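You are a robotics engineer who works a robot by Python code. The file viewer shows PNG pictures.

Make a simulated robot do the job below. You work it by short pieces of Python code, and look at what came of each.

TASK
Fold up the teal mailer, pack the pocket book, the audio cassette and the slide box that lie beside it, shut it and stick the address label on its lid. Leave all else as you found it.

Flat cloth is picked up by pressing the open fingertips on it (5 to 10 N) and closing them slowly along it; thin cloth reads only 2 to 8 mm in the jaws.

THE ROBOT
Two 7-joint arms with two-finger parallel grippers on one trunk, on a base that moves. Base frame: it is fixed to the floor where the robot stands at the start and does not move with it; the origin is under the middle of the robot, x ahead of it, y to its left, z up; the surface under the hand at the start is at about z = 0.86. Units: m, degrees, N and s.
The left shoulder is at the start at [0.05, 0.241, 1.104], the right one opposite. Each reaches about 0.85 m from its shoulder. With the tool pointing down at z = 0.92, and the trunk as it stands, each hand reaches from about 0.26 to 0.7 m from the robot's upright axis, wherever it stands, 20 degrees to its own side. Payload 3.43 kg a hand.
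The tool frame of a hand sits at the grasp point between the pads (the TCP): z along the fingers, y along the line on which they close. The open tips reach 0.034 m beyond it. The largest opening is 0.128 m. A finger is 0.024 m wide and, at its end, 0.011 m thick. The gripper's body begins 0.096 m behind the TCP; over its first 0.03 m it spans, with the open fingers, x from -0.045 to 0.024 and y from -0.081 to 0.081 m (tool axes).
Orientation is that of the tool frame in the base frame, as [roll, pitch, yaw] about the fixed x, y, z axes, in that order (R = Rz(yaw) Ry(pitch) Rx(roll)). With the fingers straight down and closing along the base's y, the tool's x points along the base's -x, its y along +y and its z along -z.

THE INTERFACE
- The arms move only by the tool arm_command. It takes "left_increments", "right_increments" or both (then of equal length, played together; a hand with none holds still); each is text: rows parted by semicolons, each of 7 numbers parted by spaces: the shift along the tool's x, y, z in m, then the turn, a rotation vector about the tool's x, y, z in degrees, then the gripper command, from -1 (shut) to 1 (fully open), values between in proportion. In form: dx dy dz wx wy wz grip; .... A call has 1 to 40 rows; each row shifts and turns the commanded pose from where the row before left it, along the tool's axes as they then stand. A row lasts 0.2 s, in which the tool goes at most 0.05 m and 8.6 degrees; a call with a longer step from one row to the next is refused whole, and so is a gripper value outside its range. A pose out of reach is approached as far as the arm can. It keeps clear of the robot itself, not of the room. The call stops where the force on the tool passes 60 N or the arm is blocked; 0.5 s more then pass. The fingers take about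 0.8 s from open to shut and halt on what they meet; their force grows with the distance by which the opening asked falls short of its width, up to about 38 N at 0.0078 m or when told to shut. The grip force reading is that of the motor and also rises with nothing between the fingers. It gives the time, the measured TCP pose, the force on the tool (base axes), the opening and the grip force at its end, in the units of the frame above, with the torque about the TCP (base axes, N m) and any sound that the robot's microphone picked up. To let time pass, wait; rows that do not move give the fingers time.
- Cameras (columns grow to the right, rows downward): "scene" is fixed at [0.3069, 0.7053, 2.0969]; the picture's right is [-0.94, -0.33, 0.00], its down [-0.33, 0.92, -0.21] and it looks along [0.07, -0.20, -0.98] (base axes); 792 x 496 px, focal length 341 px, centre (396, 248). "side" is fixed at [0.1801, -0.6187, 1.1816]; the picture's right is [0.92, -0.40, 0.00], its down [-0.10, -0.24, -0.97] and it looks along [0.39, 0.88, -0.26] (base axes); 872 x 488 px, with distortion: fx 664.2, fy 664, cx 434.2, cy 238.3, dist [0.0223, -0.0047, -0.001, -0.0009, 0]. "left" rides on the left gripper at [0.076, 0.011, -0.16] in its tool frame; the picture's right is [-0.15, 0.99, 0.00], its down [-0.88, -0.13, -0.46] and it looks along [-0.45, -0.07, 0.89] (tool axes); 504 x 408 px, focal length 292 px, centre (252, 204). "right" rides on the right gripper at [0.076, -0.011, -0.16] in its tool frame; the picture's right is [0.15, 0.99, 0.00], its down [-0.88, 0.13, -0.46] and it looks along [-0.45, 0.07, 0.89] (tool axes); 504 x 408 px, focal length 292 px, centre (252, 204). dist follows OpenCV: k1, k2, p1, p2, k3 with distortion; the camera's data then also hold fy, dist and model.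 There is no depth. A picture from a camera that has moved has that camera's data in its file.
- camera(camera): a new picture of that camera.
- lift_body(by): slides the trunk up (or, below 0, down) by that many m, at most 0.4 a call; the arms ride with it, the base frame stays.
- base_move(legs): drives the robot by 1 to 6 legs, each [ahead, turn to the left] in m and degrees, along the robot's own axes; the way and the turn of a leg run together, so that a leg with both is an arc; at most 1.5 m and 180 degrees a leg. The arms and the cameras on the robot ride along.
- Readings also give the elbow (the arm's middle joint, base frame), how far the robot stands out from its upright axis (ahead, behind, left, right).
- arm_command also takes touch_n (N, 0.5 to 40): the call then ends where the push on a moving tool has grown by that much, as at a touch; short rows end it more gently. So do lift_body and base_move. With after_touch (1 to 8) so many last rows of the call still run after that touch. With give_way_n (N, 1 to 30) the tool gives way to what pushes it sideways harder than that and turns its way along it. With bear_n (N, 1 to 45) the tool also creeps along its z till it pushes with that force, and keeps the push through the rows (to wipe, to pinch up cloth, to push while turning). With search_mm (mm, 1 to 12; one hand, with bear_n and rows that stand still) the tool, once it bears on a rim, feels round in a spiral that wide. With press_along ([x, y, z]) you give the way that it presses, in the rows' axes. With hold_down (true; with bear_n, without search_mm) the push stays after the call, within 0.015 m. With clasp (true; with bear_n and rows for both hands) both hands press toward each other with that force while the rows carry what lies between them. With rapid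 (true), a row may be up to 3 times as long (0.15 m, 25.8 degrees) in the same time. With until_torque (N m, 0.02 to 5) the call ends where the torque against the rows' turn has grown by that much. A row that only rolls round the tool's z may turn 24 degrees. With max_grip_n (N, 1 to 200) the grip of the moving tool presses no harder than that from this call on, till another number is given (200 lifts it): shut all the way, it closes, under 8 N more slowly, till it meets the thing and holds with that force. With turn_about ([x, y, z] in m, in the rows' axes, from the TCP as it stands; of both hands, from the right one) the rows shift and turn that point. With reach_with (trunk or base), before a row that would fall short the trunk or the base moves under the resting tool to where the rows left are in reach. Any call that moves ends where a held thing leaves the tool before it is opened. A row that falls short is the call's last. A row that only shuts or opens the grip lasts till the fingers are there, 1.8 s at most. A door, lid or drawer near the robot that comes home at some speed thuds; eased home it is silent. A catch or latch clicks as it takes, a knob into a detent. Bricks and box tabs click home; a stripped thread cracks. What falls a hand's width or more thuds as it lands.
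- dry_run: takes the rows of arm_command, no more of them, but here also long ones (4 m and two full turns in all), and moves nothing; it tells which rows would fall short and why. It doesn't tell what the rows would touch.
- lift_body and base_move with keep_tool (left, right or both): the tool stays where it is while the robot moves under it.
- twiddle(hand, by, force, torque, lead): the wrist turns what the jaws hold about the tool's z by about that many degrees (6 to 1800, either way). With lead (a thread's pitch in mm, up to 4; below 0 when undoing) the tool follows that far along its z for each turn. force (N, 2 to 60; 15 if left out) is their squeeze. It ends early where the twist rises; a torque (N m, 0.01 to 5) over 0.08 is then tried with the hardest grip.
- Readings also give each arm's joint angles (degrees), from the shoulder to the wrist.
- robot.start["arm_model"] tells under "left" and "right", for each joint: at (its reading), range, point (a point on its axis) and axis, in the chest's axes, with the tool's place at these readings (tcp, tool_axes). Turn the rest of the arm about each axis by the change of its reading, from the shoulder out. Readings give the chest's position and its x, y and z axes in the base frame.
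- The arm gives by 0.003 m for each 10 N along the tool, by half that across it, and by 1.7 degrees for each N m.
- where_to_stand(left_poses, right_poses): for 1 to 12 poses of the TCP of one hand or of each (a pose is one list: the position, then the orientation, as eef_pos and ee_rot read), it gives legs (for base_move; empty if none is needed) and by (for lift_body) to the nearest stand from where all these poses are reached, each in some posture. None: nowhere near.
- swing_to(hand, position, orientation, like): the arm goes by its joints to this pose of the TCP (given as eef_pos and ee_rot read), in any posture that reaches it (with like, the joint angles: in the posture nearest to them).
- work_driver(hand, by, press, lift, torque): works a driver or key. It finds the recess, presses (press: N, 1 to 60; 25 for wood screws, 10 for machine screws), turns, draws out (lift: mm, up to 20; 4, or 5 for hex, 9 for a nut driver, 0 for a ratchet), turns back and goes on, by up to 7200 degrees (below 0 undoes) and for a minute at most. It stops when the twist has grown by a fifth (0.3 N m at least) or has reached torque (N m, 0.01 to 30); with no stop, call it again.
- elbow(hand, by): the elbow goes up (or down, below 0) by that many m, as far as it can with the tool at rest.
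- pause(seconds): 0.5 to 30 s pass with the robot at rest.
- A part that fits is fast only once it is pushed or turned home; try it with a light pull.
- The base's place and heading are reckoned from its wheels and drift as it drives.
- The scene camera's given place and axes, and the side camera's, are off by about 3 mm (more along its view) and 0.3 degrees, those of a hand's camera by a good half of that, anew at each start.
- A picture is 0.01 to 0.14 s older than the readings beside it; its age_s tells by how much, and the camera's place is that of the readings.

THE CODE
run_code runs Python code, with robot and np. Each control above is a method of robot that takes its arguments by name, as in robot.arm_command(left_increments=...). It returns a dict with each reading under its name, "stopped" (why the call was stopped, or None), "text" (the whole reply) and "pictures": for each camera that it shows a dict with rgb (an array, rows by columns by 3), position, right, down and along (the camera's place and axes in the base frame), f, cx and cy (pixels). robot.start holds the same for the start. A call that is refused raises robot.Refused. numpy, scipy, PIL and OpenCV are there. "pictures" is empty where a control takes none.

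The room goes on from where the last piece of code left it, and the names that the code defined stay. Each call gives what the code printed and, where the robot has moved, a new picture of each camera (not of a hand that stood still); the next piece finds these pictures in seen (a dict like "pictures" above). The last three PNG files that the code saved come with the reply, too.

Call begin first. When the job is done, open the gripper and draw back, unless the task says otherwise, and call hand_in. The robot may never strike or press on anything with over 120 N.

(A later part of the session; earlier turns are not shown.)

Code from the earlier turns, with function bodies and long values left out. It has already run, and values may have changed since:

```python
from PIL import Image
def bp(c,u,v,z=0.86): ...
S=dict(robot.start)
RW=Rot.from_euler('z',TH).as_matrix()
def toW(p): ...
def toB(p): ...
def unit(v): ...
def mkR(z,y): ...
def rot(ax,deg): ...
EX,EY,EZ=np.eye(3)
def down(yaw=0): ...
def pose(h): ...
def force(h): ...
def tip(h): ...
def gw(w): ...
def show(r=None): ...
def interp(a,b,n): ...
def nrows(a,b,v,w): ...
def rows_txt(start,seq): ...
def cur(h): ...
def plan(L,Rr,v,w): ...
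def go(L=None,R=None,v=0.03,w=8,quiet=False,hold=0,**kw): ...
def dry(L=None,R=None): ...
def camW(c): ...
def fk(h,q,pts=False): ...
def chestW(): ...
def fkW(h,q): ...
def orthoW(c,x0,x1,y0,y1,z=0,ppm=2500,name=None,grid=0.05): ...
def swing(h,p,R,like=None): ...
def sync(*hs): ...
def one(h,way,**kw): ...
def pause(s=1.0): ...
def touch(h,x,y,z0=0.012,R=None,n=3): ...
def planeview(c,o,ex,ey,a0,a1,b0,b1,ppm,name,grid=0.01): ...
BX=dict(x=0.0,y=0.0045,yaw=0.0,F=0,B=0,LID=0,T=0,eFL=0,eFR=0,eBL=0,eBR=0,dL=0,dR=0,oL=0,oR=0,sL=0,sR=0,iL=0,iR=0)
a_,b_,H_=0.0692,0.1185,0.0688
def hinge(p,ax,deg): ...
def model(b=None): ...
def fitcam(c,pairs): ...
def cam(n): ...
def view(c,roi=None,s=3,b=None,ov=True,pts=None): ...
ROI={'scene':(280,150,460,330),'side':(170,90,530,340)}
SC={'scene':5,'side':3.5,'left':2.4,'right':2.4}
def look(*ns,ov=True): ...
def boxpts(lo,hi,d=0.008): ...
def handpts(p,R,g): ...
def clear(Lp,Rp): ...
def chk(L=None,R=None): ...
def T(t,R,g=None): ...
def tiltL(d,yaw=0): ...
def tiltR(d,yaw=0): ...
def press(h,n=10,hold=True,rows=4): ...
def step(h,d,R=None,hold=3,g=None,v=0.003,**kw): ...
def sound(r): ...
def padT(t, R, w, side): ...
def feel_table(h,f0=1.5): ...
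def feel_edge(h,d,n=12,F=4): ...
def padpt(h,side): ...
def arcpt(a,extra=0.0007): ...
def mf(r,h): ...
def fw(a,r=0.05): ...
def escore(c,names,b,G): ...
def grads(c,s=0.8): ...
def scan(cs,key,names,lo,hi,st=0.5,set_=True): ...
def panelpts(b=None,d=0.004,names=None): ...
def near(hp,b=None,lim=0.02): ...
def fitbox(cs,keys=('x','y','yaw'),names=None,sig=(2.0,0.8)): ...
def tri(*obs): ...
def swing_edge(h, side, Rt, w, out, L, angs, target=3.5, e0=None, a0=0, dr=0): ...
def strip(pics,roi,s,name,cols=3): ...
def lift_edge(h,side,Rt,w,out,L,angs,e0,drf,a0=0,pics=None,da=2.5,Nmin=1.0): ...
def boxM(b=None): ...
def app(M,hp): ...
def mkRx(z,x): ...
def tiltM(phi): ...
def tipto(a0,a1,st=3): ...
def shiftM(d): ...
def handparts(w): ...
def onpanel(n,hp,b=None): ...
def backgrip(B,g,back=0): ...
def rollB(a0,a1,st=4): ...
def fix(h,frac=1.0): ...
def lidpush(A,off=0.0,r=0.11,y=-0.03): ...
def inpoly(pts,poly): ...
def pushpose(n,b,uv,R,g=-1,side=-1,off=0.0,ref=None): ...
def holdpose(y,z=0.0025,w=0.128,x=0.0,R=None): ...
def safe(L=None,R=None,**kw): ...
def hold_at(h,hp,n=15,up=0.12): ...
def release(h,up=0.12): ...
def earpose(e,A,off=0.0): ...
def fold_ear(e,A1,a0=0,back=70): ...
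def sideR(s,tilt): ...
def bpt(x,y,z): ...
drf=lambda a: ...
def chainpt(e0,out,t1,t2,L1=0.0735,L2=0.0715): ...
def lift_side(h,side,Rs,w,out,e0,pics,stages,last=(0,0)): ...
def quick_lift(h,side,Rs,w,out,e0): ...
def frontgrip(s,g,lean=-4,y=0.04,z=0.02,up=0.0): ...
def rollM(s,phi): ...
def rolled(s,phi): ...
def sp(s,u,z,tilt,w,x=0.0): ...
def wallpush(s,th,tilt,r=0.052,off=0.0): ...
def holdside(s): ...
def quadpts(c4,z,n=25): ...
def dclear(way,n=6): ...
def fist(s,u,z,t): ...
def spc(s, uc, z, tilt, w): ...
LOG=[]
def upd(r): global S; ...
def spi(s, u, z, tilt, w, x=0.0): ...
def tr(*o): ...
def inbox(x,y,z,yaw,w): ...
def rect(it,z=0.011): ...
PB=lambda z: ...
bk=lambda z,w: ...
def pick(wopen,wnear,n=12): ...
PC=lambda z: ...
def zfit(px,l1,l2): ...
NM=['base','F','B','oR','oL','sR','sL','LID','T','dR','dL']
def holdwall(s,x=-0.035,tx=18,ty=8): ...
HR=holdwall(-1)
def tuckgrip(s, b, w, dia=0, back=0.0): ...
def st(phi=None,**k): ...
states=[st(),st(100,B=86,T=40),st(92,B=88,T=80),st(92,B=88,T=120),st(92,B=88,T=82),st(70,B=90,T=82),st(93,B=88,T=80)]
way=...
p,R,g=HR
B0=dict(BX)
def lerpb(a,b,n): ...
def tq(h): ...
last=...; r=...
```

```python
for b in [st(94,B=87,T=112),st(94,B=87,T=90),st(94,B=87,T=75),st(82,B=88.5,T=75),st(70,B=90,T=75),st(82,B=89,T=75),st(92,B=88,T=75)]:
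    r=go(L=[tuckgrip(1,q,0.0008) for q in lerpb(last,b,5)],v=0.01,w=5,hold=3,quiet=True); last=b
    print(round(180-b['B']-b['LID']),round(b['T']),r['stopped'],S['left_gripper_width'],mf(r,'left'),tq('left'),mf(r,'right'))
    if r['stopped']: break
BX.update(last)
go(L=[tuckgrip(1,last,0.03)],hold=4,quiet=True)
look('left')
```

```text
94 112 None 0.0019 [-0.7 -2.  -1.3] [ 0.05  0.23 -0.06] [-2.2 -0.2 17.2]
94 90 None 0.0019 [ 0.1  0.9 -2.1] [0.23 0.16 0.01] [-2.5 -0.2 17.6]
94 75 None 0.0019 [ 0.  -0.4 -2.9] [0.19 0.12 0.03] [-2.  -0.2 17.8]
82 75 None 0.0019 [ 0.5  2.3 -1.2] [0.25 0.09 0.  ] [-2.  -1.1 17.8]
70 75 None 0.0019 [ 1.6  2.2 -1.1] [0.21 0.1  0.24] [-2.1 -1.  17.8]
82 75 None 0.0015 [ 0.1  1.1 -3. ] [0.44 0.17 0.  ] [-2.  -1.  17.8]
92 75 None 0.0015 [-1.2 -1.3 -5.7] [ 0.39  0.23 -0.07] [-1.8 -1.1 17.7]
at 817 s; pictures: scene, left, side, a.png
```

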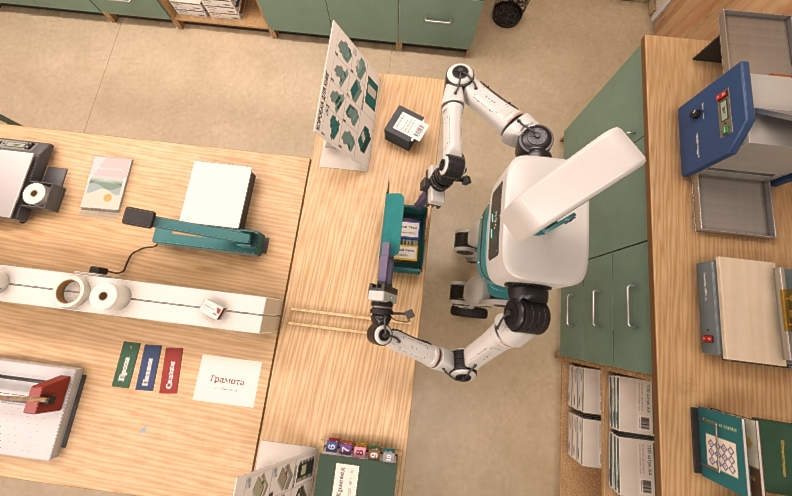

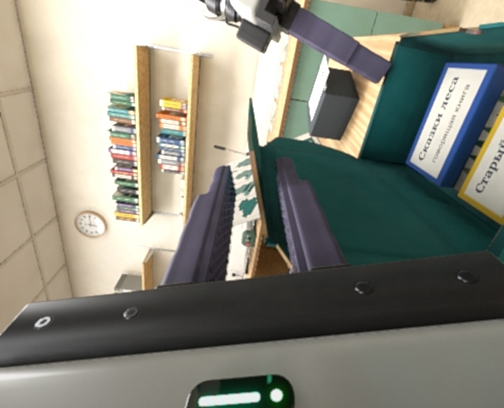

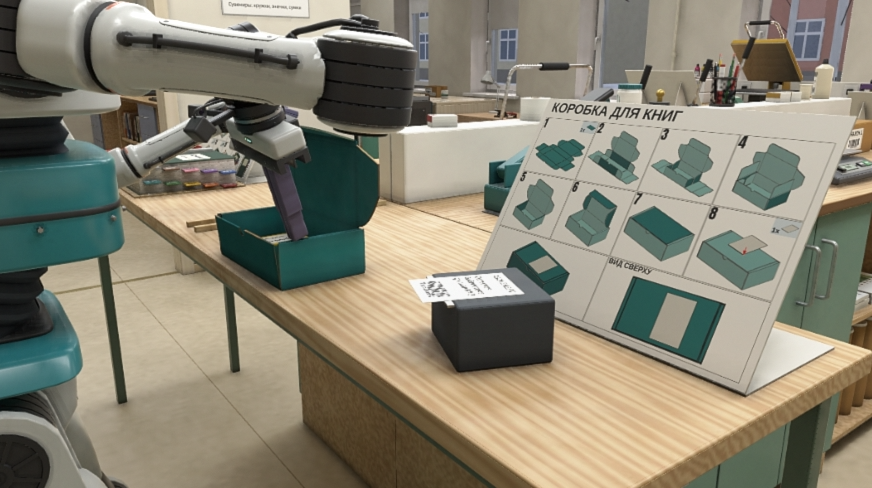

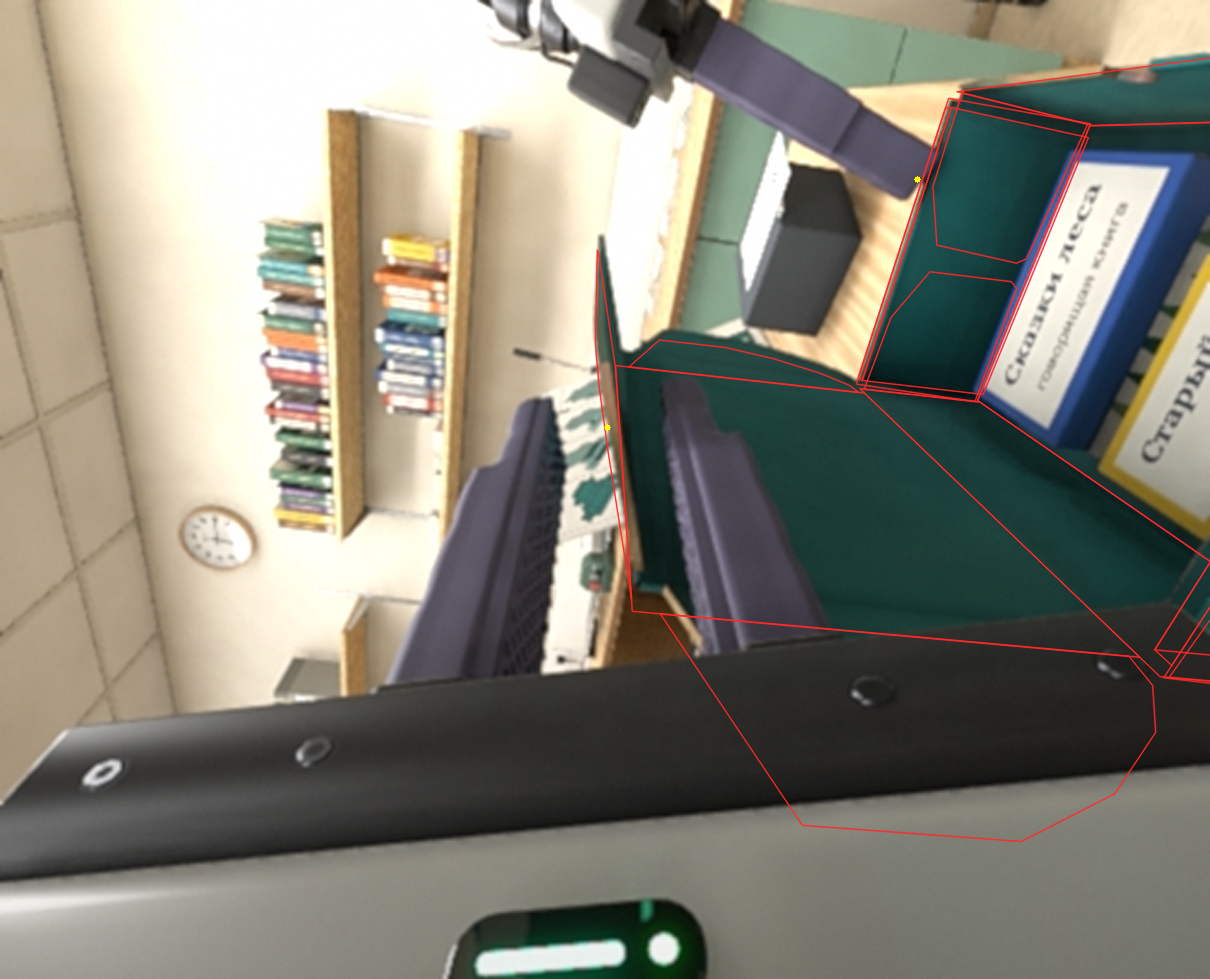

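```python
print(toW(np.array(S['left_elbow'])).round(3),S['left_joint angles'])
for t in LOG[-9:]:
    print([l for l in t.split('\n') if l.startswith('left_elbow')])
r=upd(robot.elbow(hand='left',by=0.2)); print(r['text'][:300]); show(r)
print(toW(np.array(S['left_elbow'])).round(3))
```

```text
[-0.311  0.405  0.099] [19.7, 32.8, -8.9, 104.0, -60.3, 74.0, -135.6]
['left_elbow: [0.0495, 0.8455, 1.0727]']
['left_elbow: [0.0563, 0.7366, 0.9476]']
['left_elbow: [0.0547, 0.7476, 0.9537]']
['left_elbow: [0.0547, 0.7573, 0.9642]']
['left_elbow: [0.032, 0.7533, 0.9485]']
['left_elbow: [-0.0016, 0.74, 0.9396]']
['left_elbow: [0.0253, 0.7492, 0.9505]']
['left_elbow: [0.0512, 0.7561, 0.96]']
['left_elbow: [0.0525, 0.7562, 0.959]']
   !! {'left hand out of reach, approached as far as the arm can': 'row 1'}
time: 818.3
left_eef_pos: [0.384, 0.5158, 1.0767]
left_ee_rot: [-89.8, -16.8, -166.7]
left_force: [0.5, -0.4, -0.1]
left_torque: [0.02, -0.02, -0.02]
left_gripper_width: 0.0296
left_finger_force: 0.0
left_joint angles: [52.8, 62.9, -66.6, 103.7, -12.8, 50.3, -171.1]
left_elbow: [0.0553, 0.8614, 1.11
t 818.3 stopped None []
  l tcp [-0.0369  0.1007  0.2167] tip [-0.0361  0.0667  0.2168] z [ 0.02 -1.    0.  ] y [-0.29 -0.01 -0.96] F [ 0.4 -0.5 -0.1] w 0.0296 J [  53   63  -67  104  -13   50 -171]
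  r tcp [-0.1228 -0.1158  0.1075] tip [-0.1122 -0.1103  0.0757] z [ 0.31  0.16 -0.94] y [-0.09  0.99  0.14] F [-0.9 -0.6 17.9] w 0.0 J [  79   46  -83  141 -114   87  -90]
[-0.287  0.507  0.254]
at 818 s; pictures: scene, side
```

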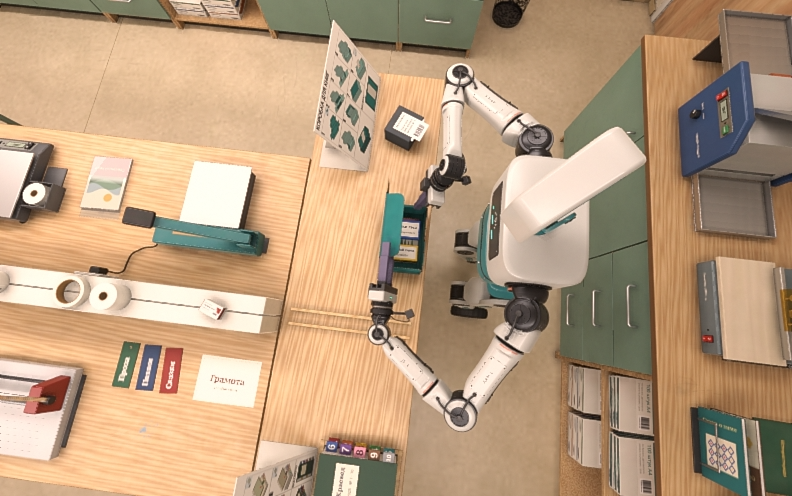

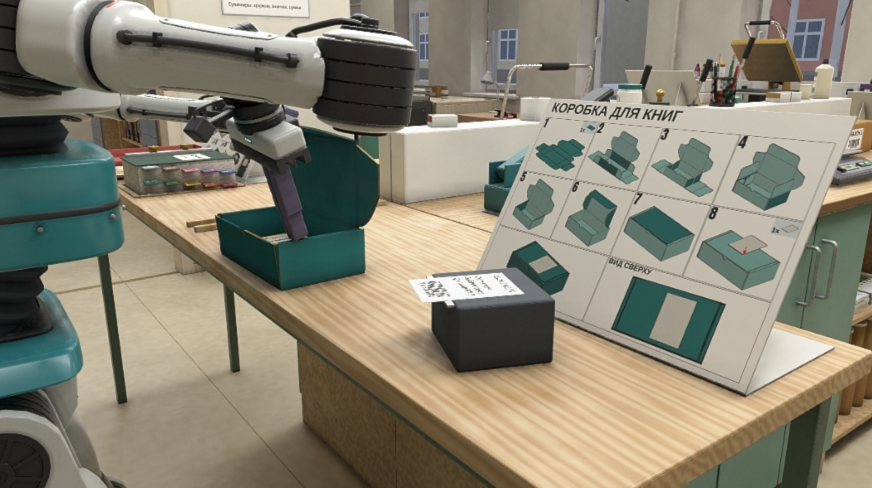

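```python
sync('left'); p,R,g=cur('left')
safe(L=[(p+[0,0.06,0.004],R,g),(p+[0,0.09,0.025],rot(EY,30)@R,g),T([-0.02,0.21,0.25],tiltL(50,85),gw(0.04))],v=0.02,hold=2)
print(toW(np.array(S['left_elbow'])).round(3))
cs=[cam('side'),cam('scene'),cam('right'),cam('left')]
fitbox(cs,('x','y','yaw','F','B','LID','T'),names=NM)
def flapgrip(s,b,w,dia=40,back=0.0):
    d=np.radians(dia)
    z=np.array([-np.cos(d),-s*np.sin(d),0]); x=np.array([np.sin(d),-s*np.cos(d),0])
    R=np.column_stack([x,np.cross(z,x),z])
    return onpanel('dL' if s>0 else 'dR',T(np.array([0.138+0.068,s*(0.1085+0.033),0.001])-back*z,R,gw(w)),b)
for d in (0,30,60,85,100):
    b={**BX,'dL':d}; q=flapgrip(1,b,0.002); print(d,q[0].round(3),q[1][:,2].round(2),near(q,b),clear(q,HR))
b={**BX,'dL':63}; print(near(flapgrip(1,b,0.025),b),near(flapgrip(1,b,0.025,back=0.05),b))
dry(L=[flapgrip(1,BX,0.035,back=0.08)]+[flapgrip(1,{**BX,'dL':d},0.002) for d in(0,30,60,100,63)])
look('side','left','scene')
```

```text
t 822.3 stopped None []
  l tcp [-0.0217  0.2347  0.2724] tip [-0.0214  0.2087  0.2505] z [ 0.01 -0.76 -0.64] y [-1.    0.05 -0.07] F [ 0.3 -0.2  0.2] w 0.0399 J [ 80  68 -61  95 -49  84 -63]
  r tcp [-0.1227 -0.1158  0.1075] tip [-0.1121 -0.1103  0.0757] z [ 0.31  0.16 -0.94] y [-0.09  0.99  0.14] F [-1.4  0.3 17.3] w 0.0 J [  80   46  -83  141 -114   87  -90]
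[-0.285  0.52   0.329]
{'x': -0.0796, 'y': 0.0016, 'yaw': 2.461, 'F': 84.6801, 'B': 83.3838, 'LID': 10.5535, 'T': 66.309}
0 [-0.016  0.168  0.163] [ 0.08 -0.64 -0.76] ['f-dL 1'] 0.228
30 [-0.043  0.159  0.161] [ 0.4  -0.54 -0.74] ['f-dL 1'] 0.204
60 [-0.062  0.138  0.16 ] [ 0.62 -0.29 -0.73] ['f-dL 1'] 0.139
85 [-0.068  0.115  0.159] [ 0.69 -0.03 -0.72] ['f-dL 1'] 0.088
100 [-0.067  0.101  0.159] [ 0.68  0.14 -0.72] ['f-dL 1'] 0.053
['f-dL 13'] ['f-dL 13']
left hand would fall short: row 4, 5, 6 (row 4: joint 4 at its end (1 is at the shoulder); short by 0.009 m and 8.0 degrees; the last pose is in reach with the trunk moved by -0.1 m; with reach_with the robot looks for a place from which the rows are in reach)
at 822 s; pictures: scene, left, side, a.png, b.png, c.png
```

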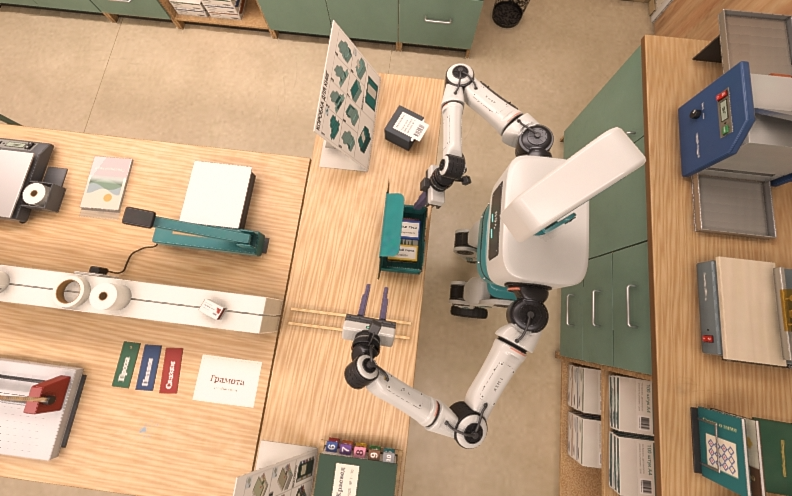

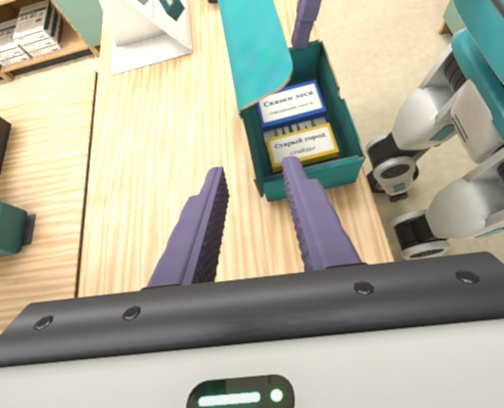

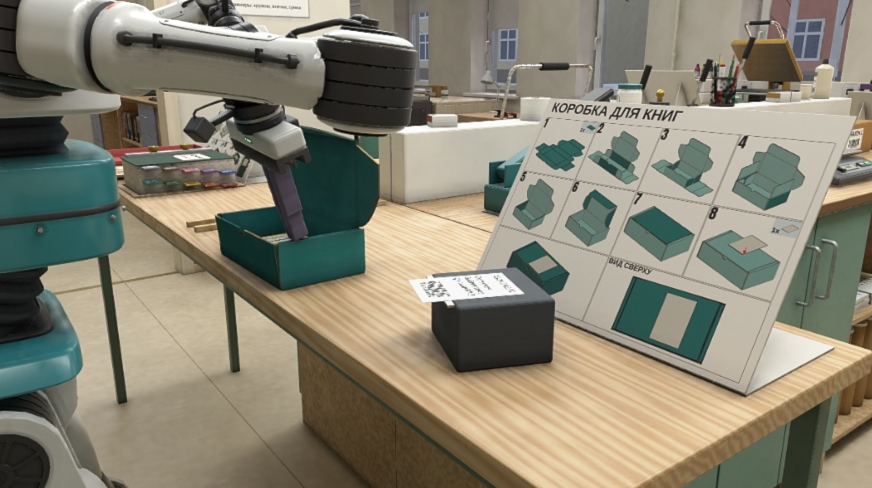

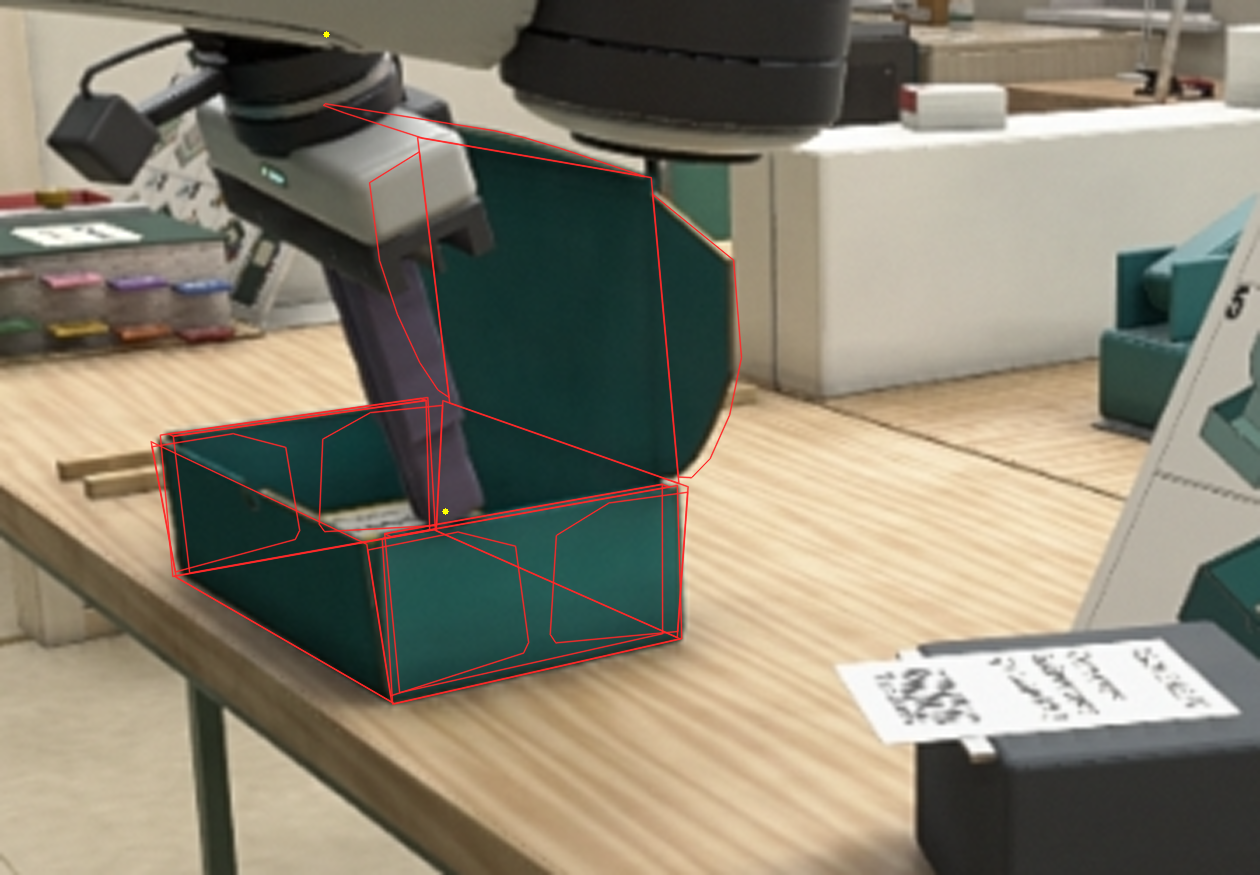

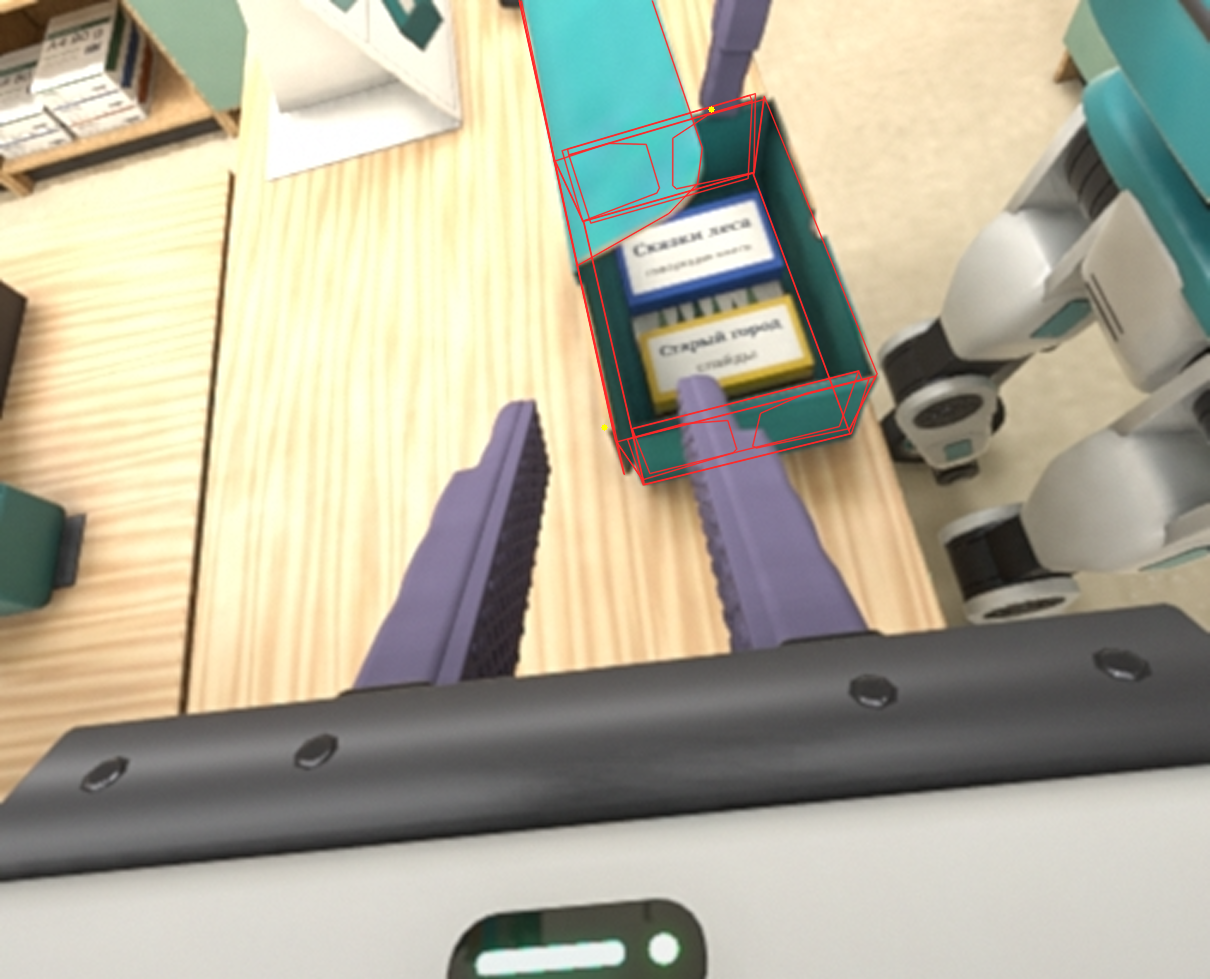

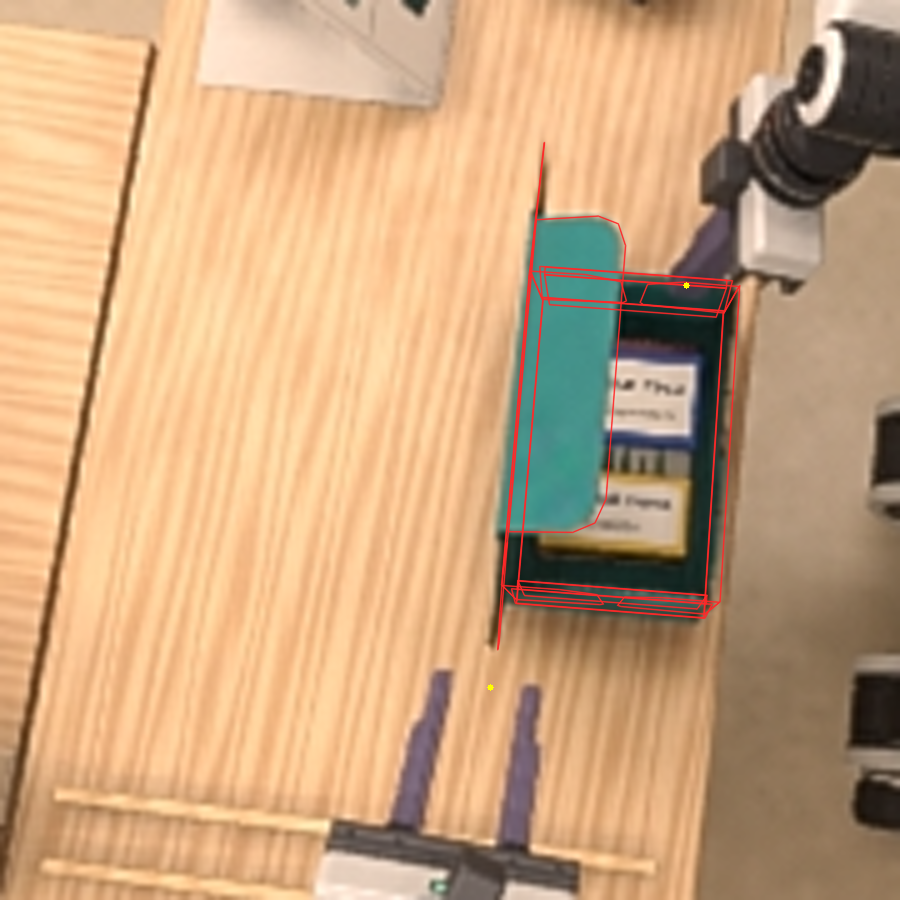

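```python
BX.update(x=-0.079,y=0.0045,yaw=1.2,F=86,B=89,LID=2,T=70)
fitbox(cs,('x','y','yaw','F','B','LID','T'),names=NM,sig=(1.2,0.8))
for dia in (25,30):
    sts=[dict(BX),st(96,dL=30),st(99,dL=60),st(99,dL=85),st(99,dL=100),st(96,dL=64)]
    for b in sts:
        q=flapgrip(1,b,0.002,dia); print(dia,b['dL'],q[0].round(3),q[1][:,2].round(2),near(q,b),clear(q,HR))
    b=sts[-1]; print(near(flapgrip(1,b,0.02,dia),b),near(flapgrip(1,b,0.02,dia,back=0.05),b))
    dry(L=[flapgrip(1,BX,0.035,dia,back=0.08)]+[flapgrip(1,b,0.002,dia) for b in sts]+[flapgrip(1,b,0.02,dia,back=0.07)])
look('side','scene')
```

```text
{'x': -0.0794, 'y': 0.0007, 'yaw': 2.4844, 'F': 84.7337, 'B': 83.6008, 'LID': 10.1949, 'T': 66.6355}
25 0.6008 [-0.016  0.159  0.168] [ 0.08 -0.42 -0.9 ] ['f-dL 1'] 0.22
25 30 [-0.022  0.153  0.17 ] [ 0.13 -0.36 -0.92] ['f-dL 1'] 0.19
25 60 [-0.033  0.135  0.173] [ 0.23 -0.2  -0.95] ['f-dL 1'] 0.148
25 85 [-0.039  0.115  0.174] [ 0.28 -0.02 -0.96] ['f-T 9', 'f-dL 1'] 0.105
25 100 [-0.038  0.103  0.174] [ 0.27  0.08 -0.96] ['f-LID 20', 'f-T 1', 'f-dL 1'] 0.096
25 64 [-0.04   0.132  0.172] [ 0.29 -0.17 -0.94] ['f-dL 1'] 0.137
['f-T 19', 'f-dL 10'] ['f-dL 10']
every row is in reach
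30 0.6008 [-0.016  0.162  0.167] [ 0.08 -0.5  -0.86] ['f-dL 1'] 0.227
30 30 [-0.024  0.155  0.169] [ 0.18 -0.43 -0.89] ['f-dL 1'] 0.196
30 60 [-0.036  0.136  0.172] [ 0.3  -0.24 -0.92] ['f-dL 1'] 0.148
30 85 [-0.041  0.115  0.173] [ 0.36 -0.03 -0.93] ['f-T 17', 'f-dL 1'] 0.1
30 100 [-0.04   0.102  0.173] [ 0.35  0.1  -0.93] ['f-T 9', 'f-dL 1'] 0.086
30 64 [-0.043  0.133  0.171] [ 0.37 -0.2  -0.91] ['f-dL 1'] 0.137
['f-dL 10'] ['f-dL 10']
every row is in reach
at 822 s; pictures: scene, side, a.png, b.png
```

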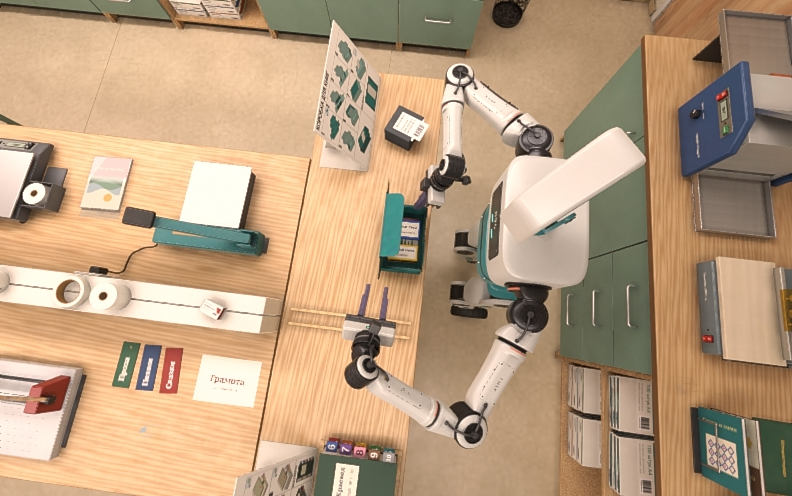

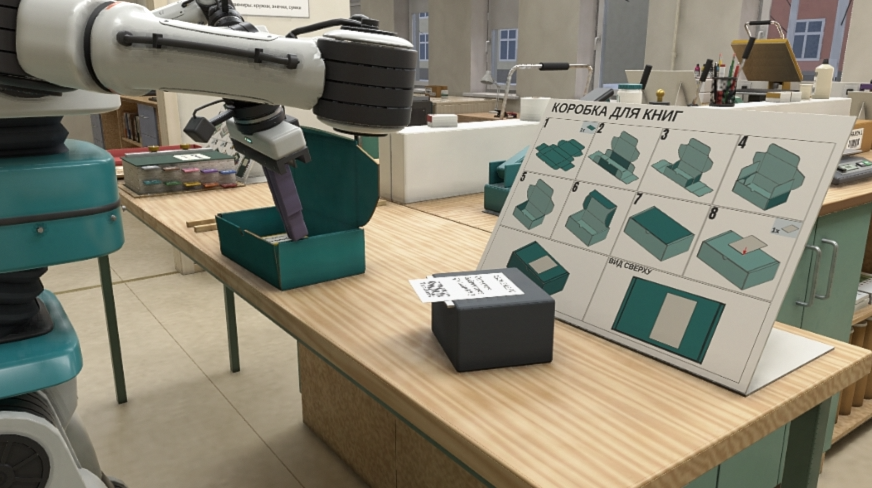

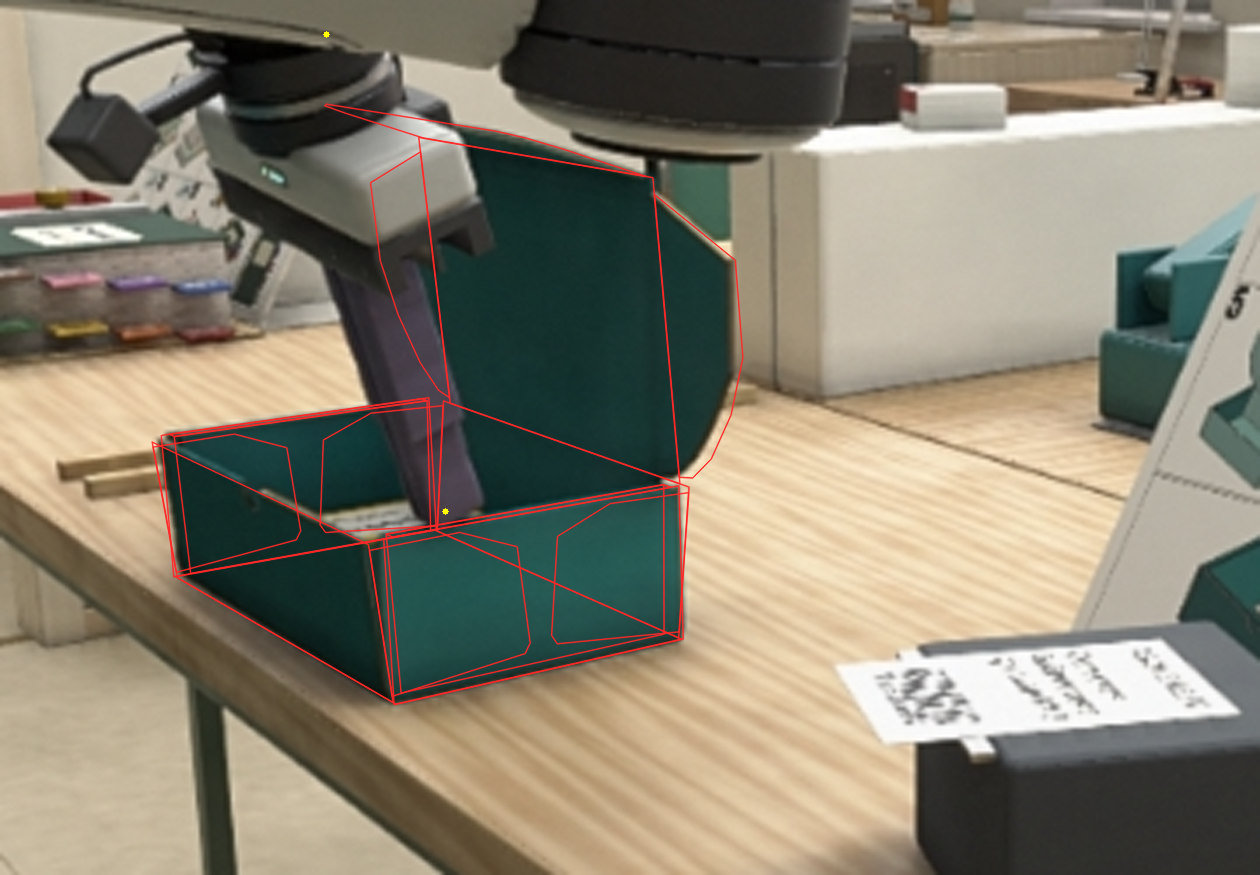

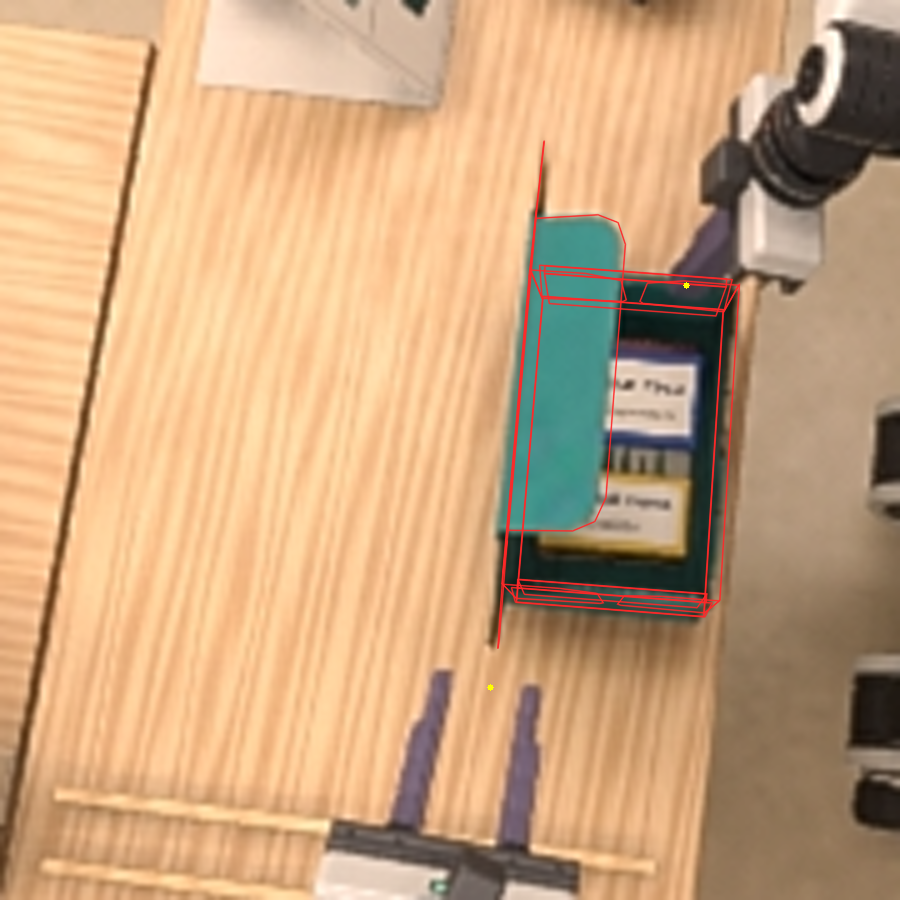

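```python
BX.update(x=-0.079,y=0.0045,yaw=1.2,F=86,B=89,LID=2,T=70)
fitbox(cs[:2],('x','y','yaw','F'),names=['base','F','oR','sR','sL'],sig=(1.2,0.8))
fitbox(cs[:2],('B','LID','T'),names=['T','dR','dL'],sig=(1.2,0.8))
safe(L=[flapgrip(1,BX,0.035,30,back=0.09),flapgrip(1,BX,0.035,30,back=0.06)],hold=2); fix('left',0.8)
look('side','scene','left')
```

```text
{'x': -0.0803, 'y': 0.0024, 'yaw': 1.0716, 'F': 88.9328}
{'B': 82.3909, 'LID': 9.6623, 'T': 69.3468}
t 823.5 stopped None []
  l tcp [-0.0136  0.1917  0.2177] tip [-0.0121  0.1749  0.1882] z [ 0.05 -0.49 -0.87] y [-1.   -0.03 -0.03] F [0.6 0.3 0.3] w 0.0346 J [ 85  59 -68 103 -70  84 -42]
  r tcp [-0.1227 -0.1158  0.1075] tip [-0.1121 -0.1103  0.0757] z [ 0.31  0.16 -0.94] y [-0.09  0.99  0.14] F [-1.1 -0.3 17.4] w 0.0 J [  80   46  -83  141 -114   87  -90]
fix left [-0.0015 -0.0004 -0.0006]
at 824 s; pictures: scene, left, side, a.png, b.png, c.png
```

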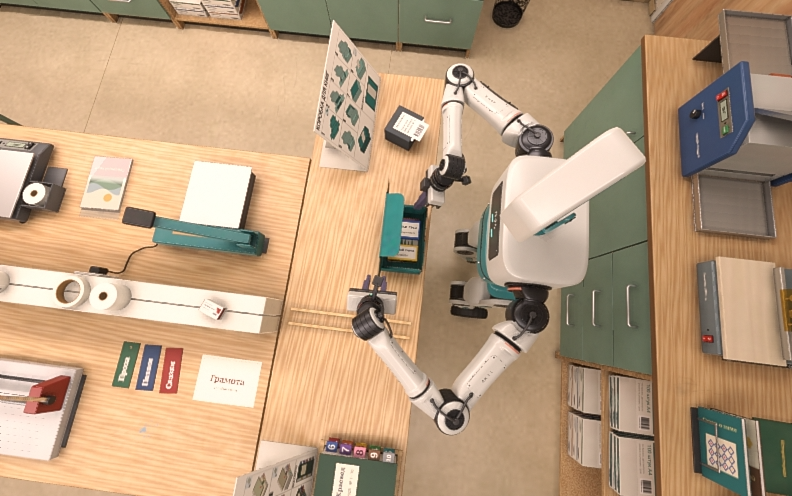

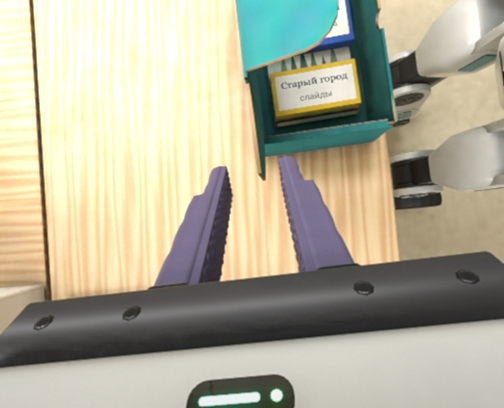

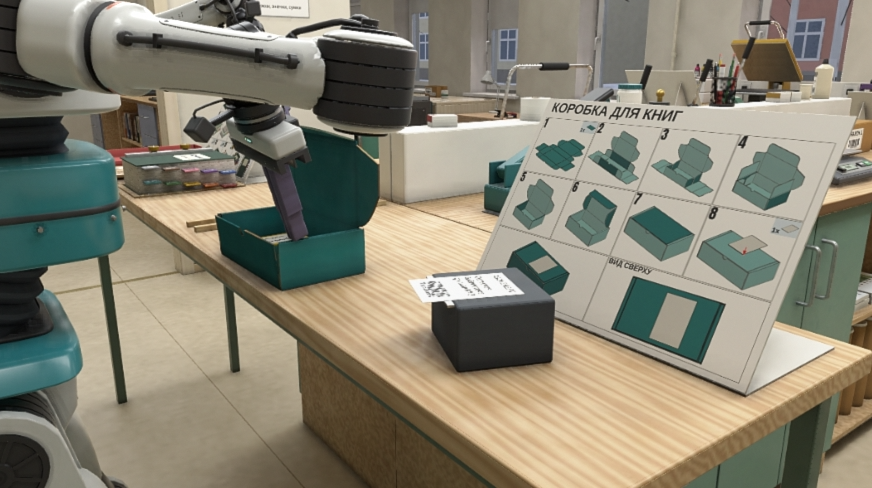

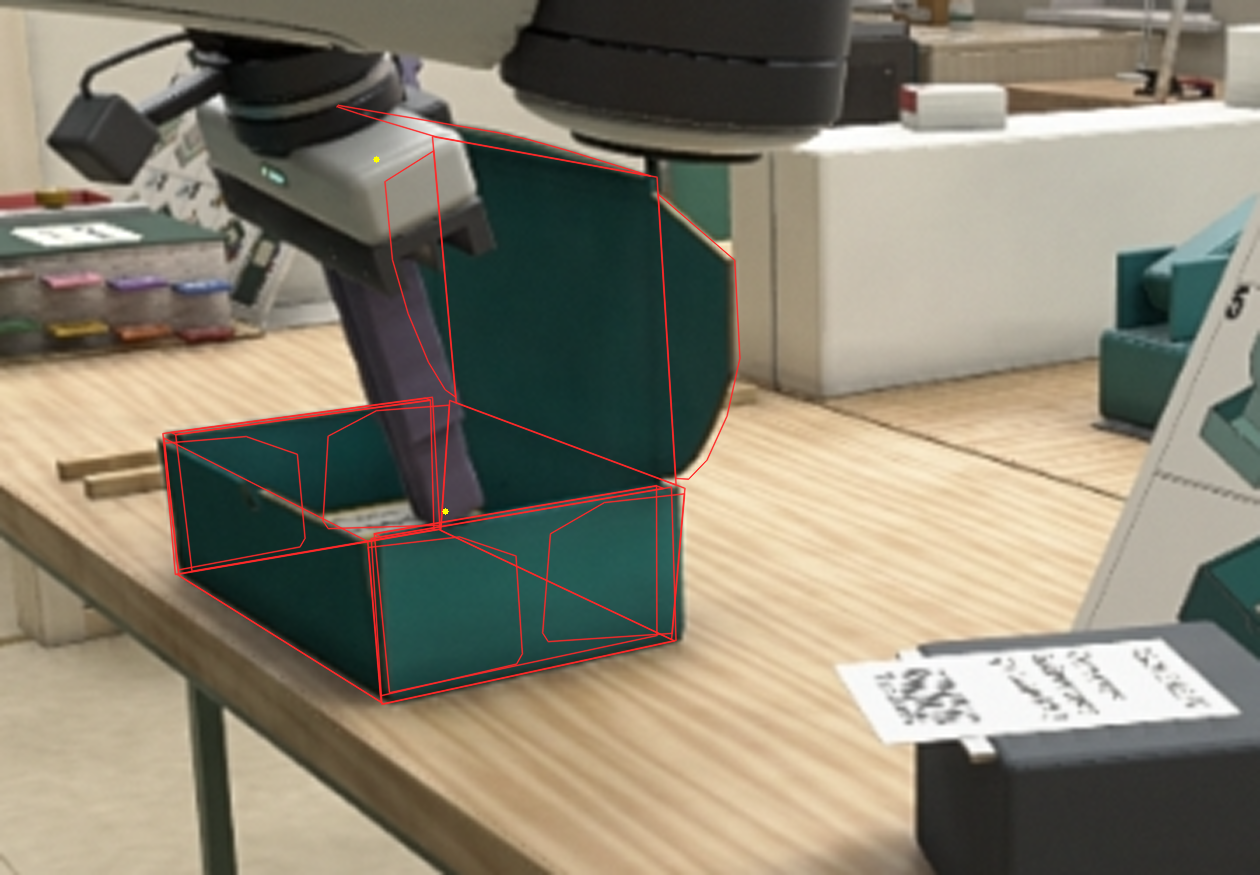

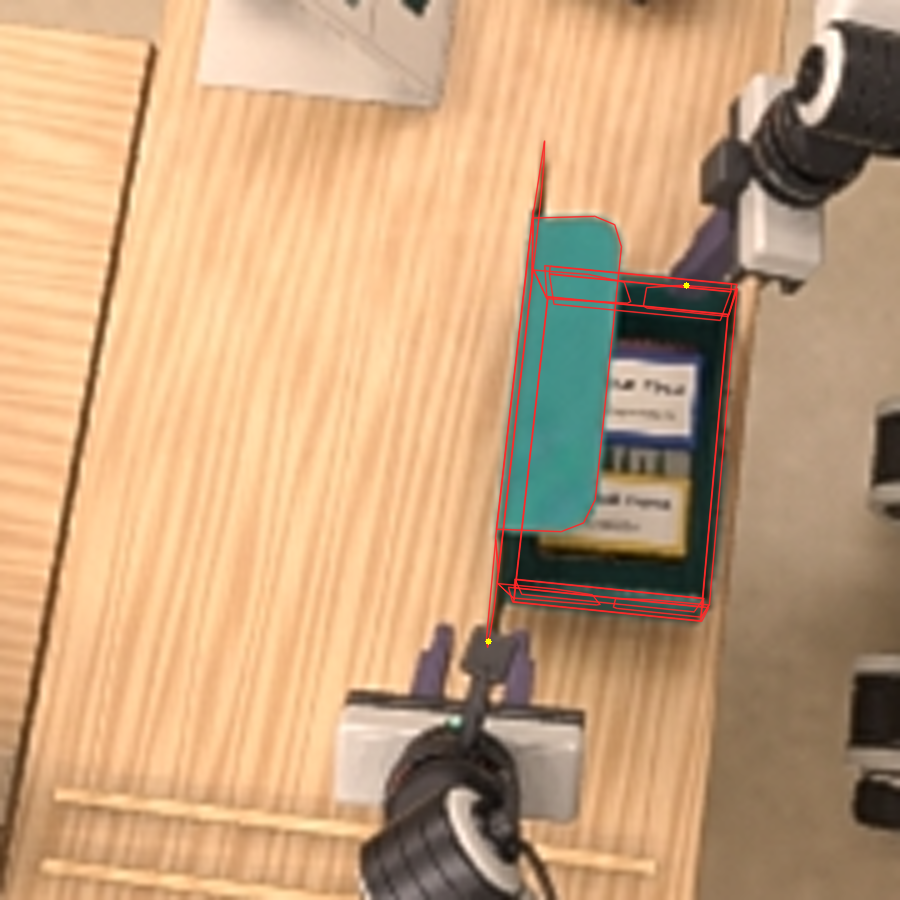

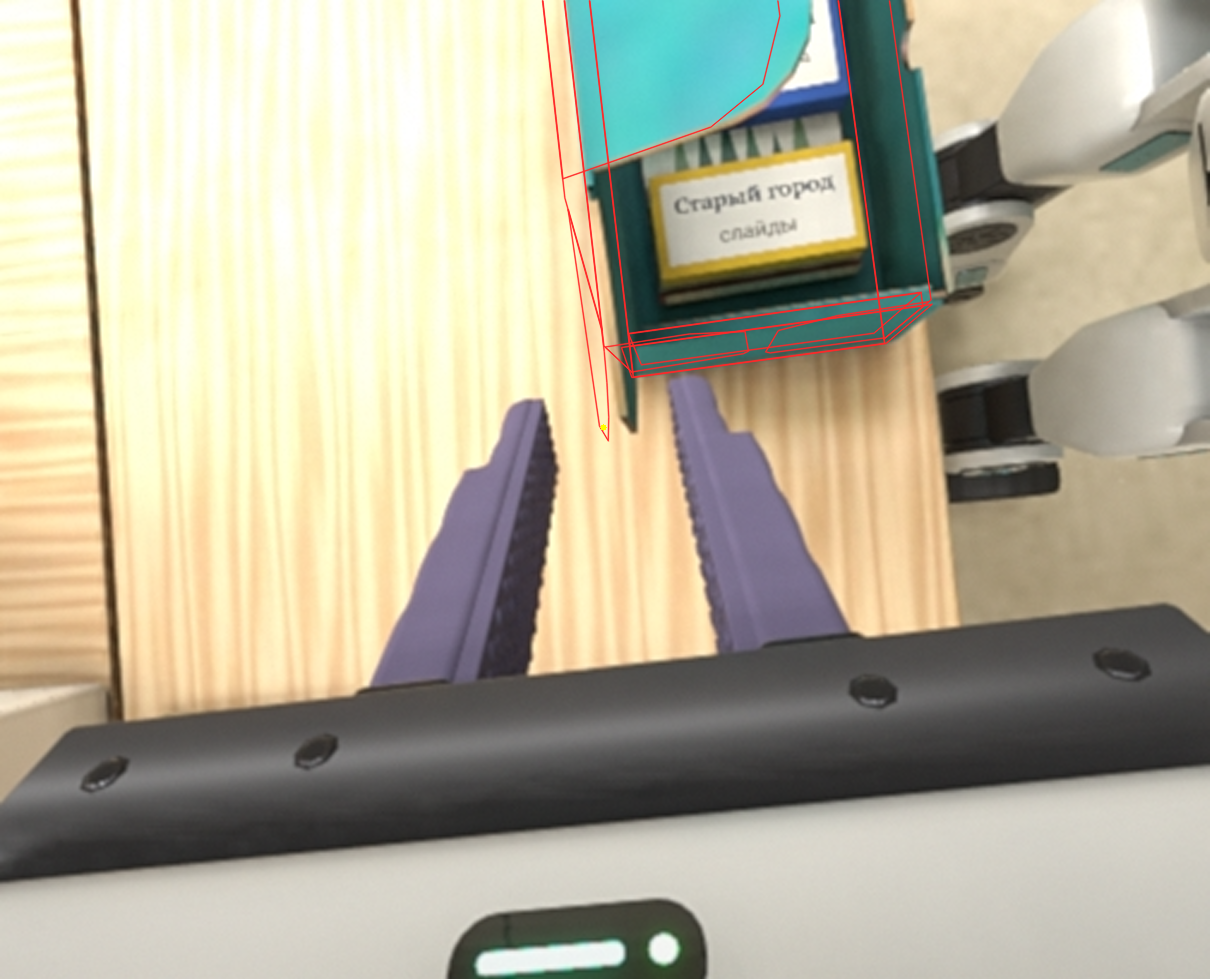

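```python
BX.update(x=-0.080,y=0.003,yaw=1.5,F=87,B=87,LID=5.5,T=69,dL=0,dR=0)
def foldflap(s,top=98,rest=62):
    h='left' if s>0 else 'right'; k='dL' if s>0 else 'dR'; o='right' if s>0 else 'left'
    B0=dict(BX)
    one(h,[flapgrip(s,B0,0.035,30,back=0.04),flapgrip(s,B0,0.035,30)],v=0.015,hold=1,quiet=True); fix(h,0.7)
    one(h,[flapgrip(s,B0,0.008,30)],hold=3,quiet=True)
    r=one(h,[flapgrip(s,B0,0.0,30)],hold=5,quiet=True,max_grip_n=22); print(S[h+'_gripper_width'],S[h+'_finger_force'],mf(r,h))
    last=B0
    for b in [st(94,**{k:30}),st(98,**{k:60}),st(99,**{k:top}),st(92,**{k:rest})]:
        r=one(h,[flapgrip(s,q,0.0,30) for q in lerpb(last,b,5)],v=0.01,w=5,hold=3,quiet=True); last=b
        print(b[k],r['stopped'],S[h+'_gripper_width'],S[h+'_finger_force'],mf(r,h),tq(h),mf(r,o))
        if b[k]==top: Image.fromarray(view(cam('scene'),ROI['scene'],SC['scene'],b=b)).save('c.png')
        if r['stopped'] or np.abs(mf(r,h)).max()>12: raise RuntimeError('force')
    BX.update(last)
    one(h,[flapgrip(s,last,0.022,30)],hold=4,quiet=True)
    one(h,[flapgrip(s,last,0.022,30,back=0.085)],v=0.015,hold=2)
foldflap(1)
look('side','left')
```

```text
fix left [ 0.0008  0.001  -0.0018]
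0.0025 21.8 [-1.  -0.7  0. ]
30 None 0.0023 21.2 [-1.8 -1.7  0.1] [-0.01  0.07 -0.22] [-0.8  0.5 17.1]
60 None 0.0023 21.4 [-1.6 -3.1 -1.3] [-0.07  0.12 -0.2 ] [-0.7 -0.1 17.7]
98 None 0.0023 21.0 [-1.5 -3.2 -1.6] [-0.13  0.23 -0.23] [-0.1  0.3 16.9]
62 None 0.0023 20.9 [-1.  -3.2 -2.1] [ 0.03  0.25 -0.16] [-0.   0.2 18.1]
t 841.9 stopped None []
  l tcp [-0.0882  0.155   0.2457] tip [-0.074   0.1475  0.2157] z [ 0.42 -0.22 -0.88] y [-0.44 -0.9   0.02] F [0.2 0.7 0.2] w 0.0225 J [ 96  58 -70 138 -92  87  55]
  r tcp [-0.1223 -0.1158  0.1074] tip [-0.1116 -0.1104  0.0756] z [ 0.31  0.16 -0.94] y [-0.09  0.99  0.14] F [-0.3 -0.3 17.7] w 0.0 J [  78   46  -84  141 -116   86  -90]
at 842 s; pictures: scene, left, side, c.png, a.png, b.png
```

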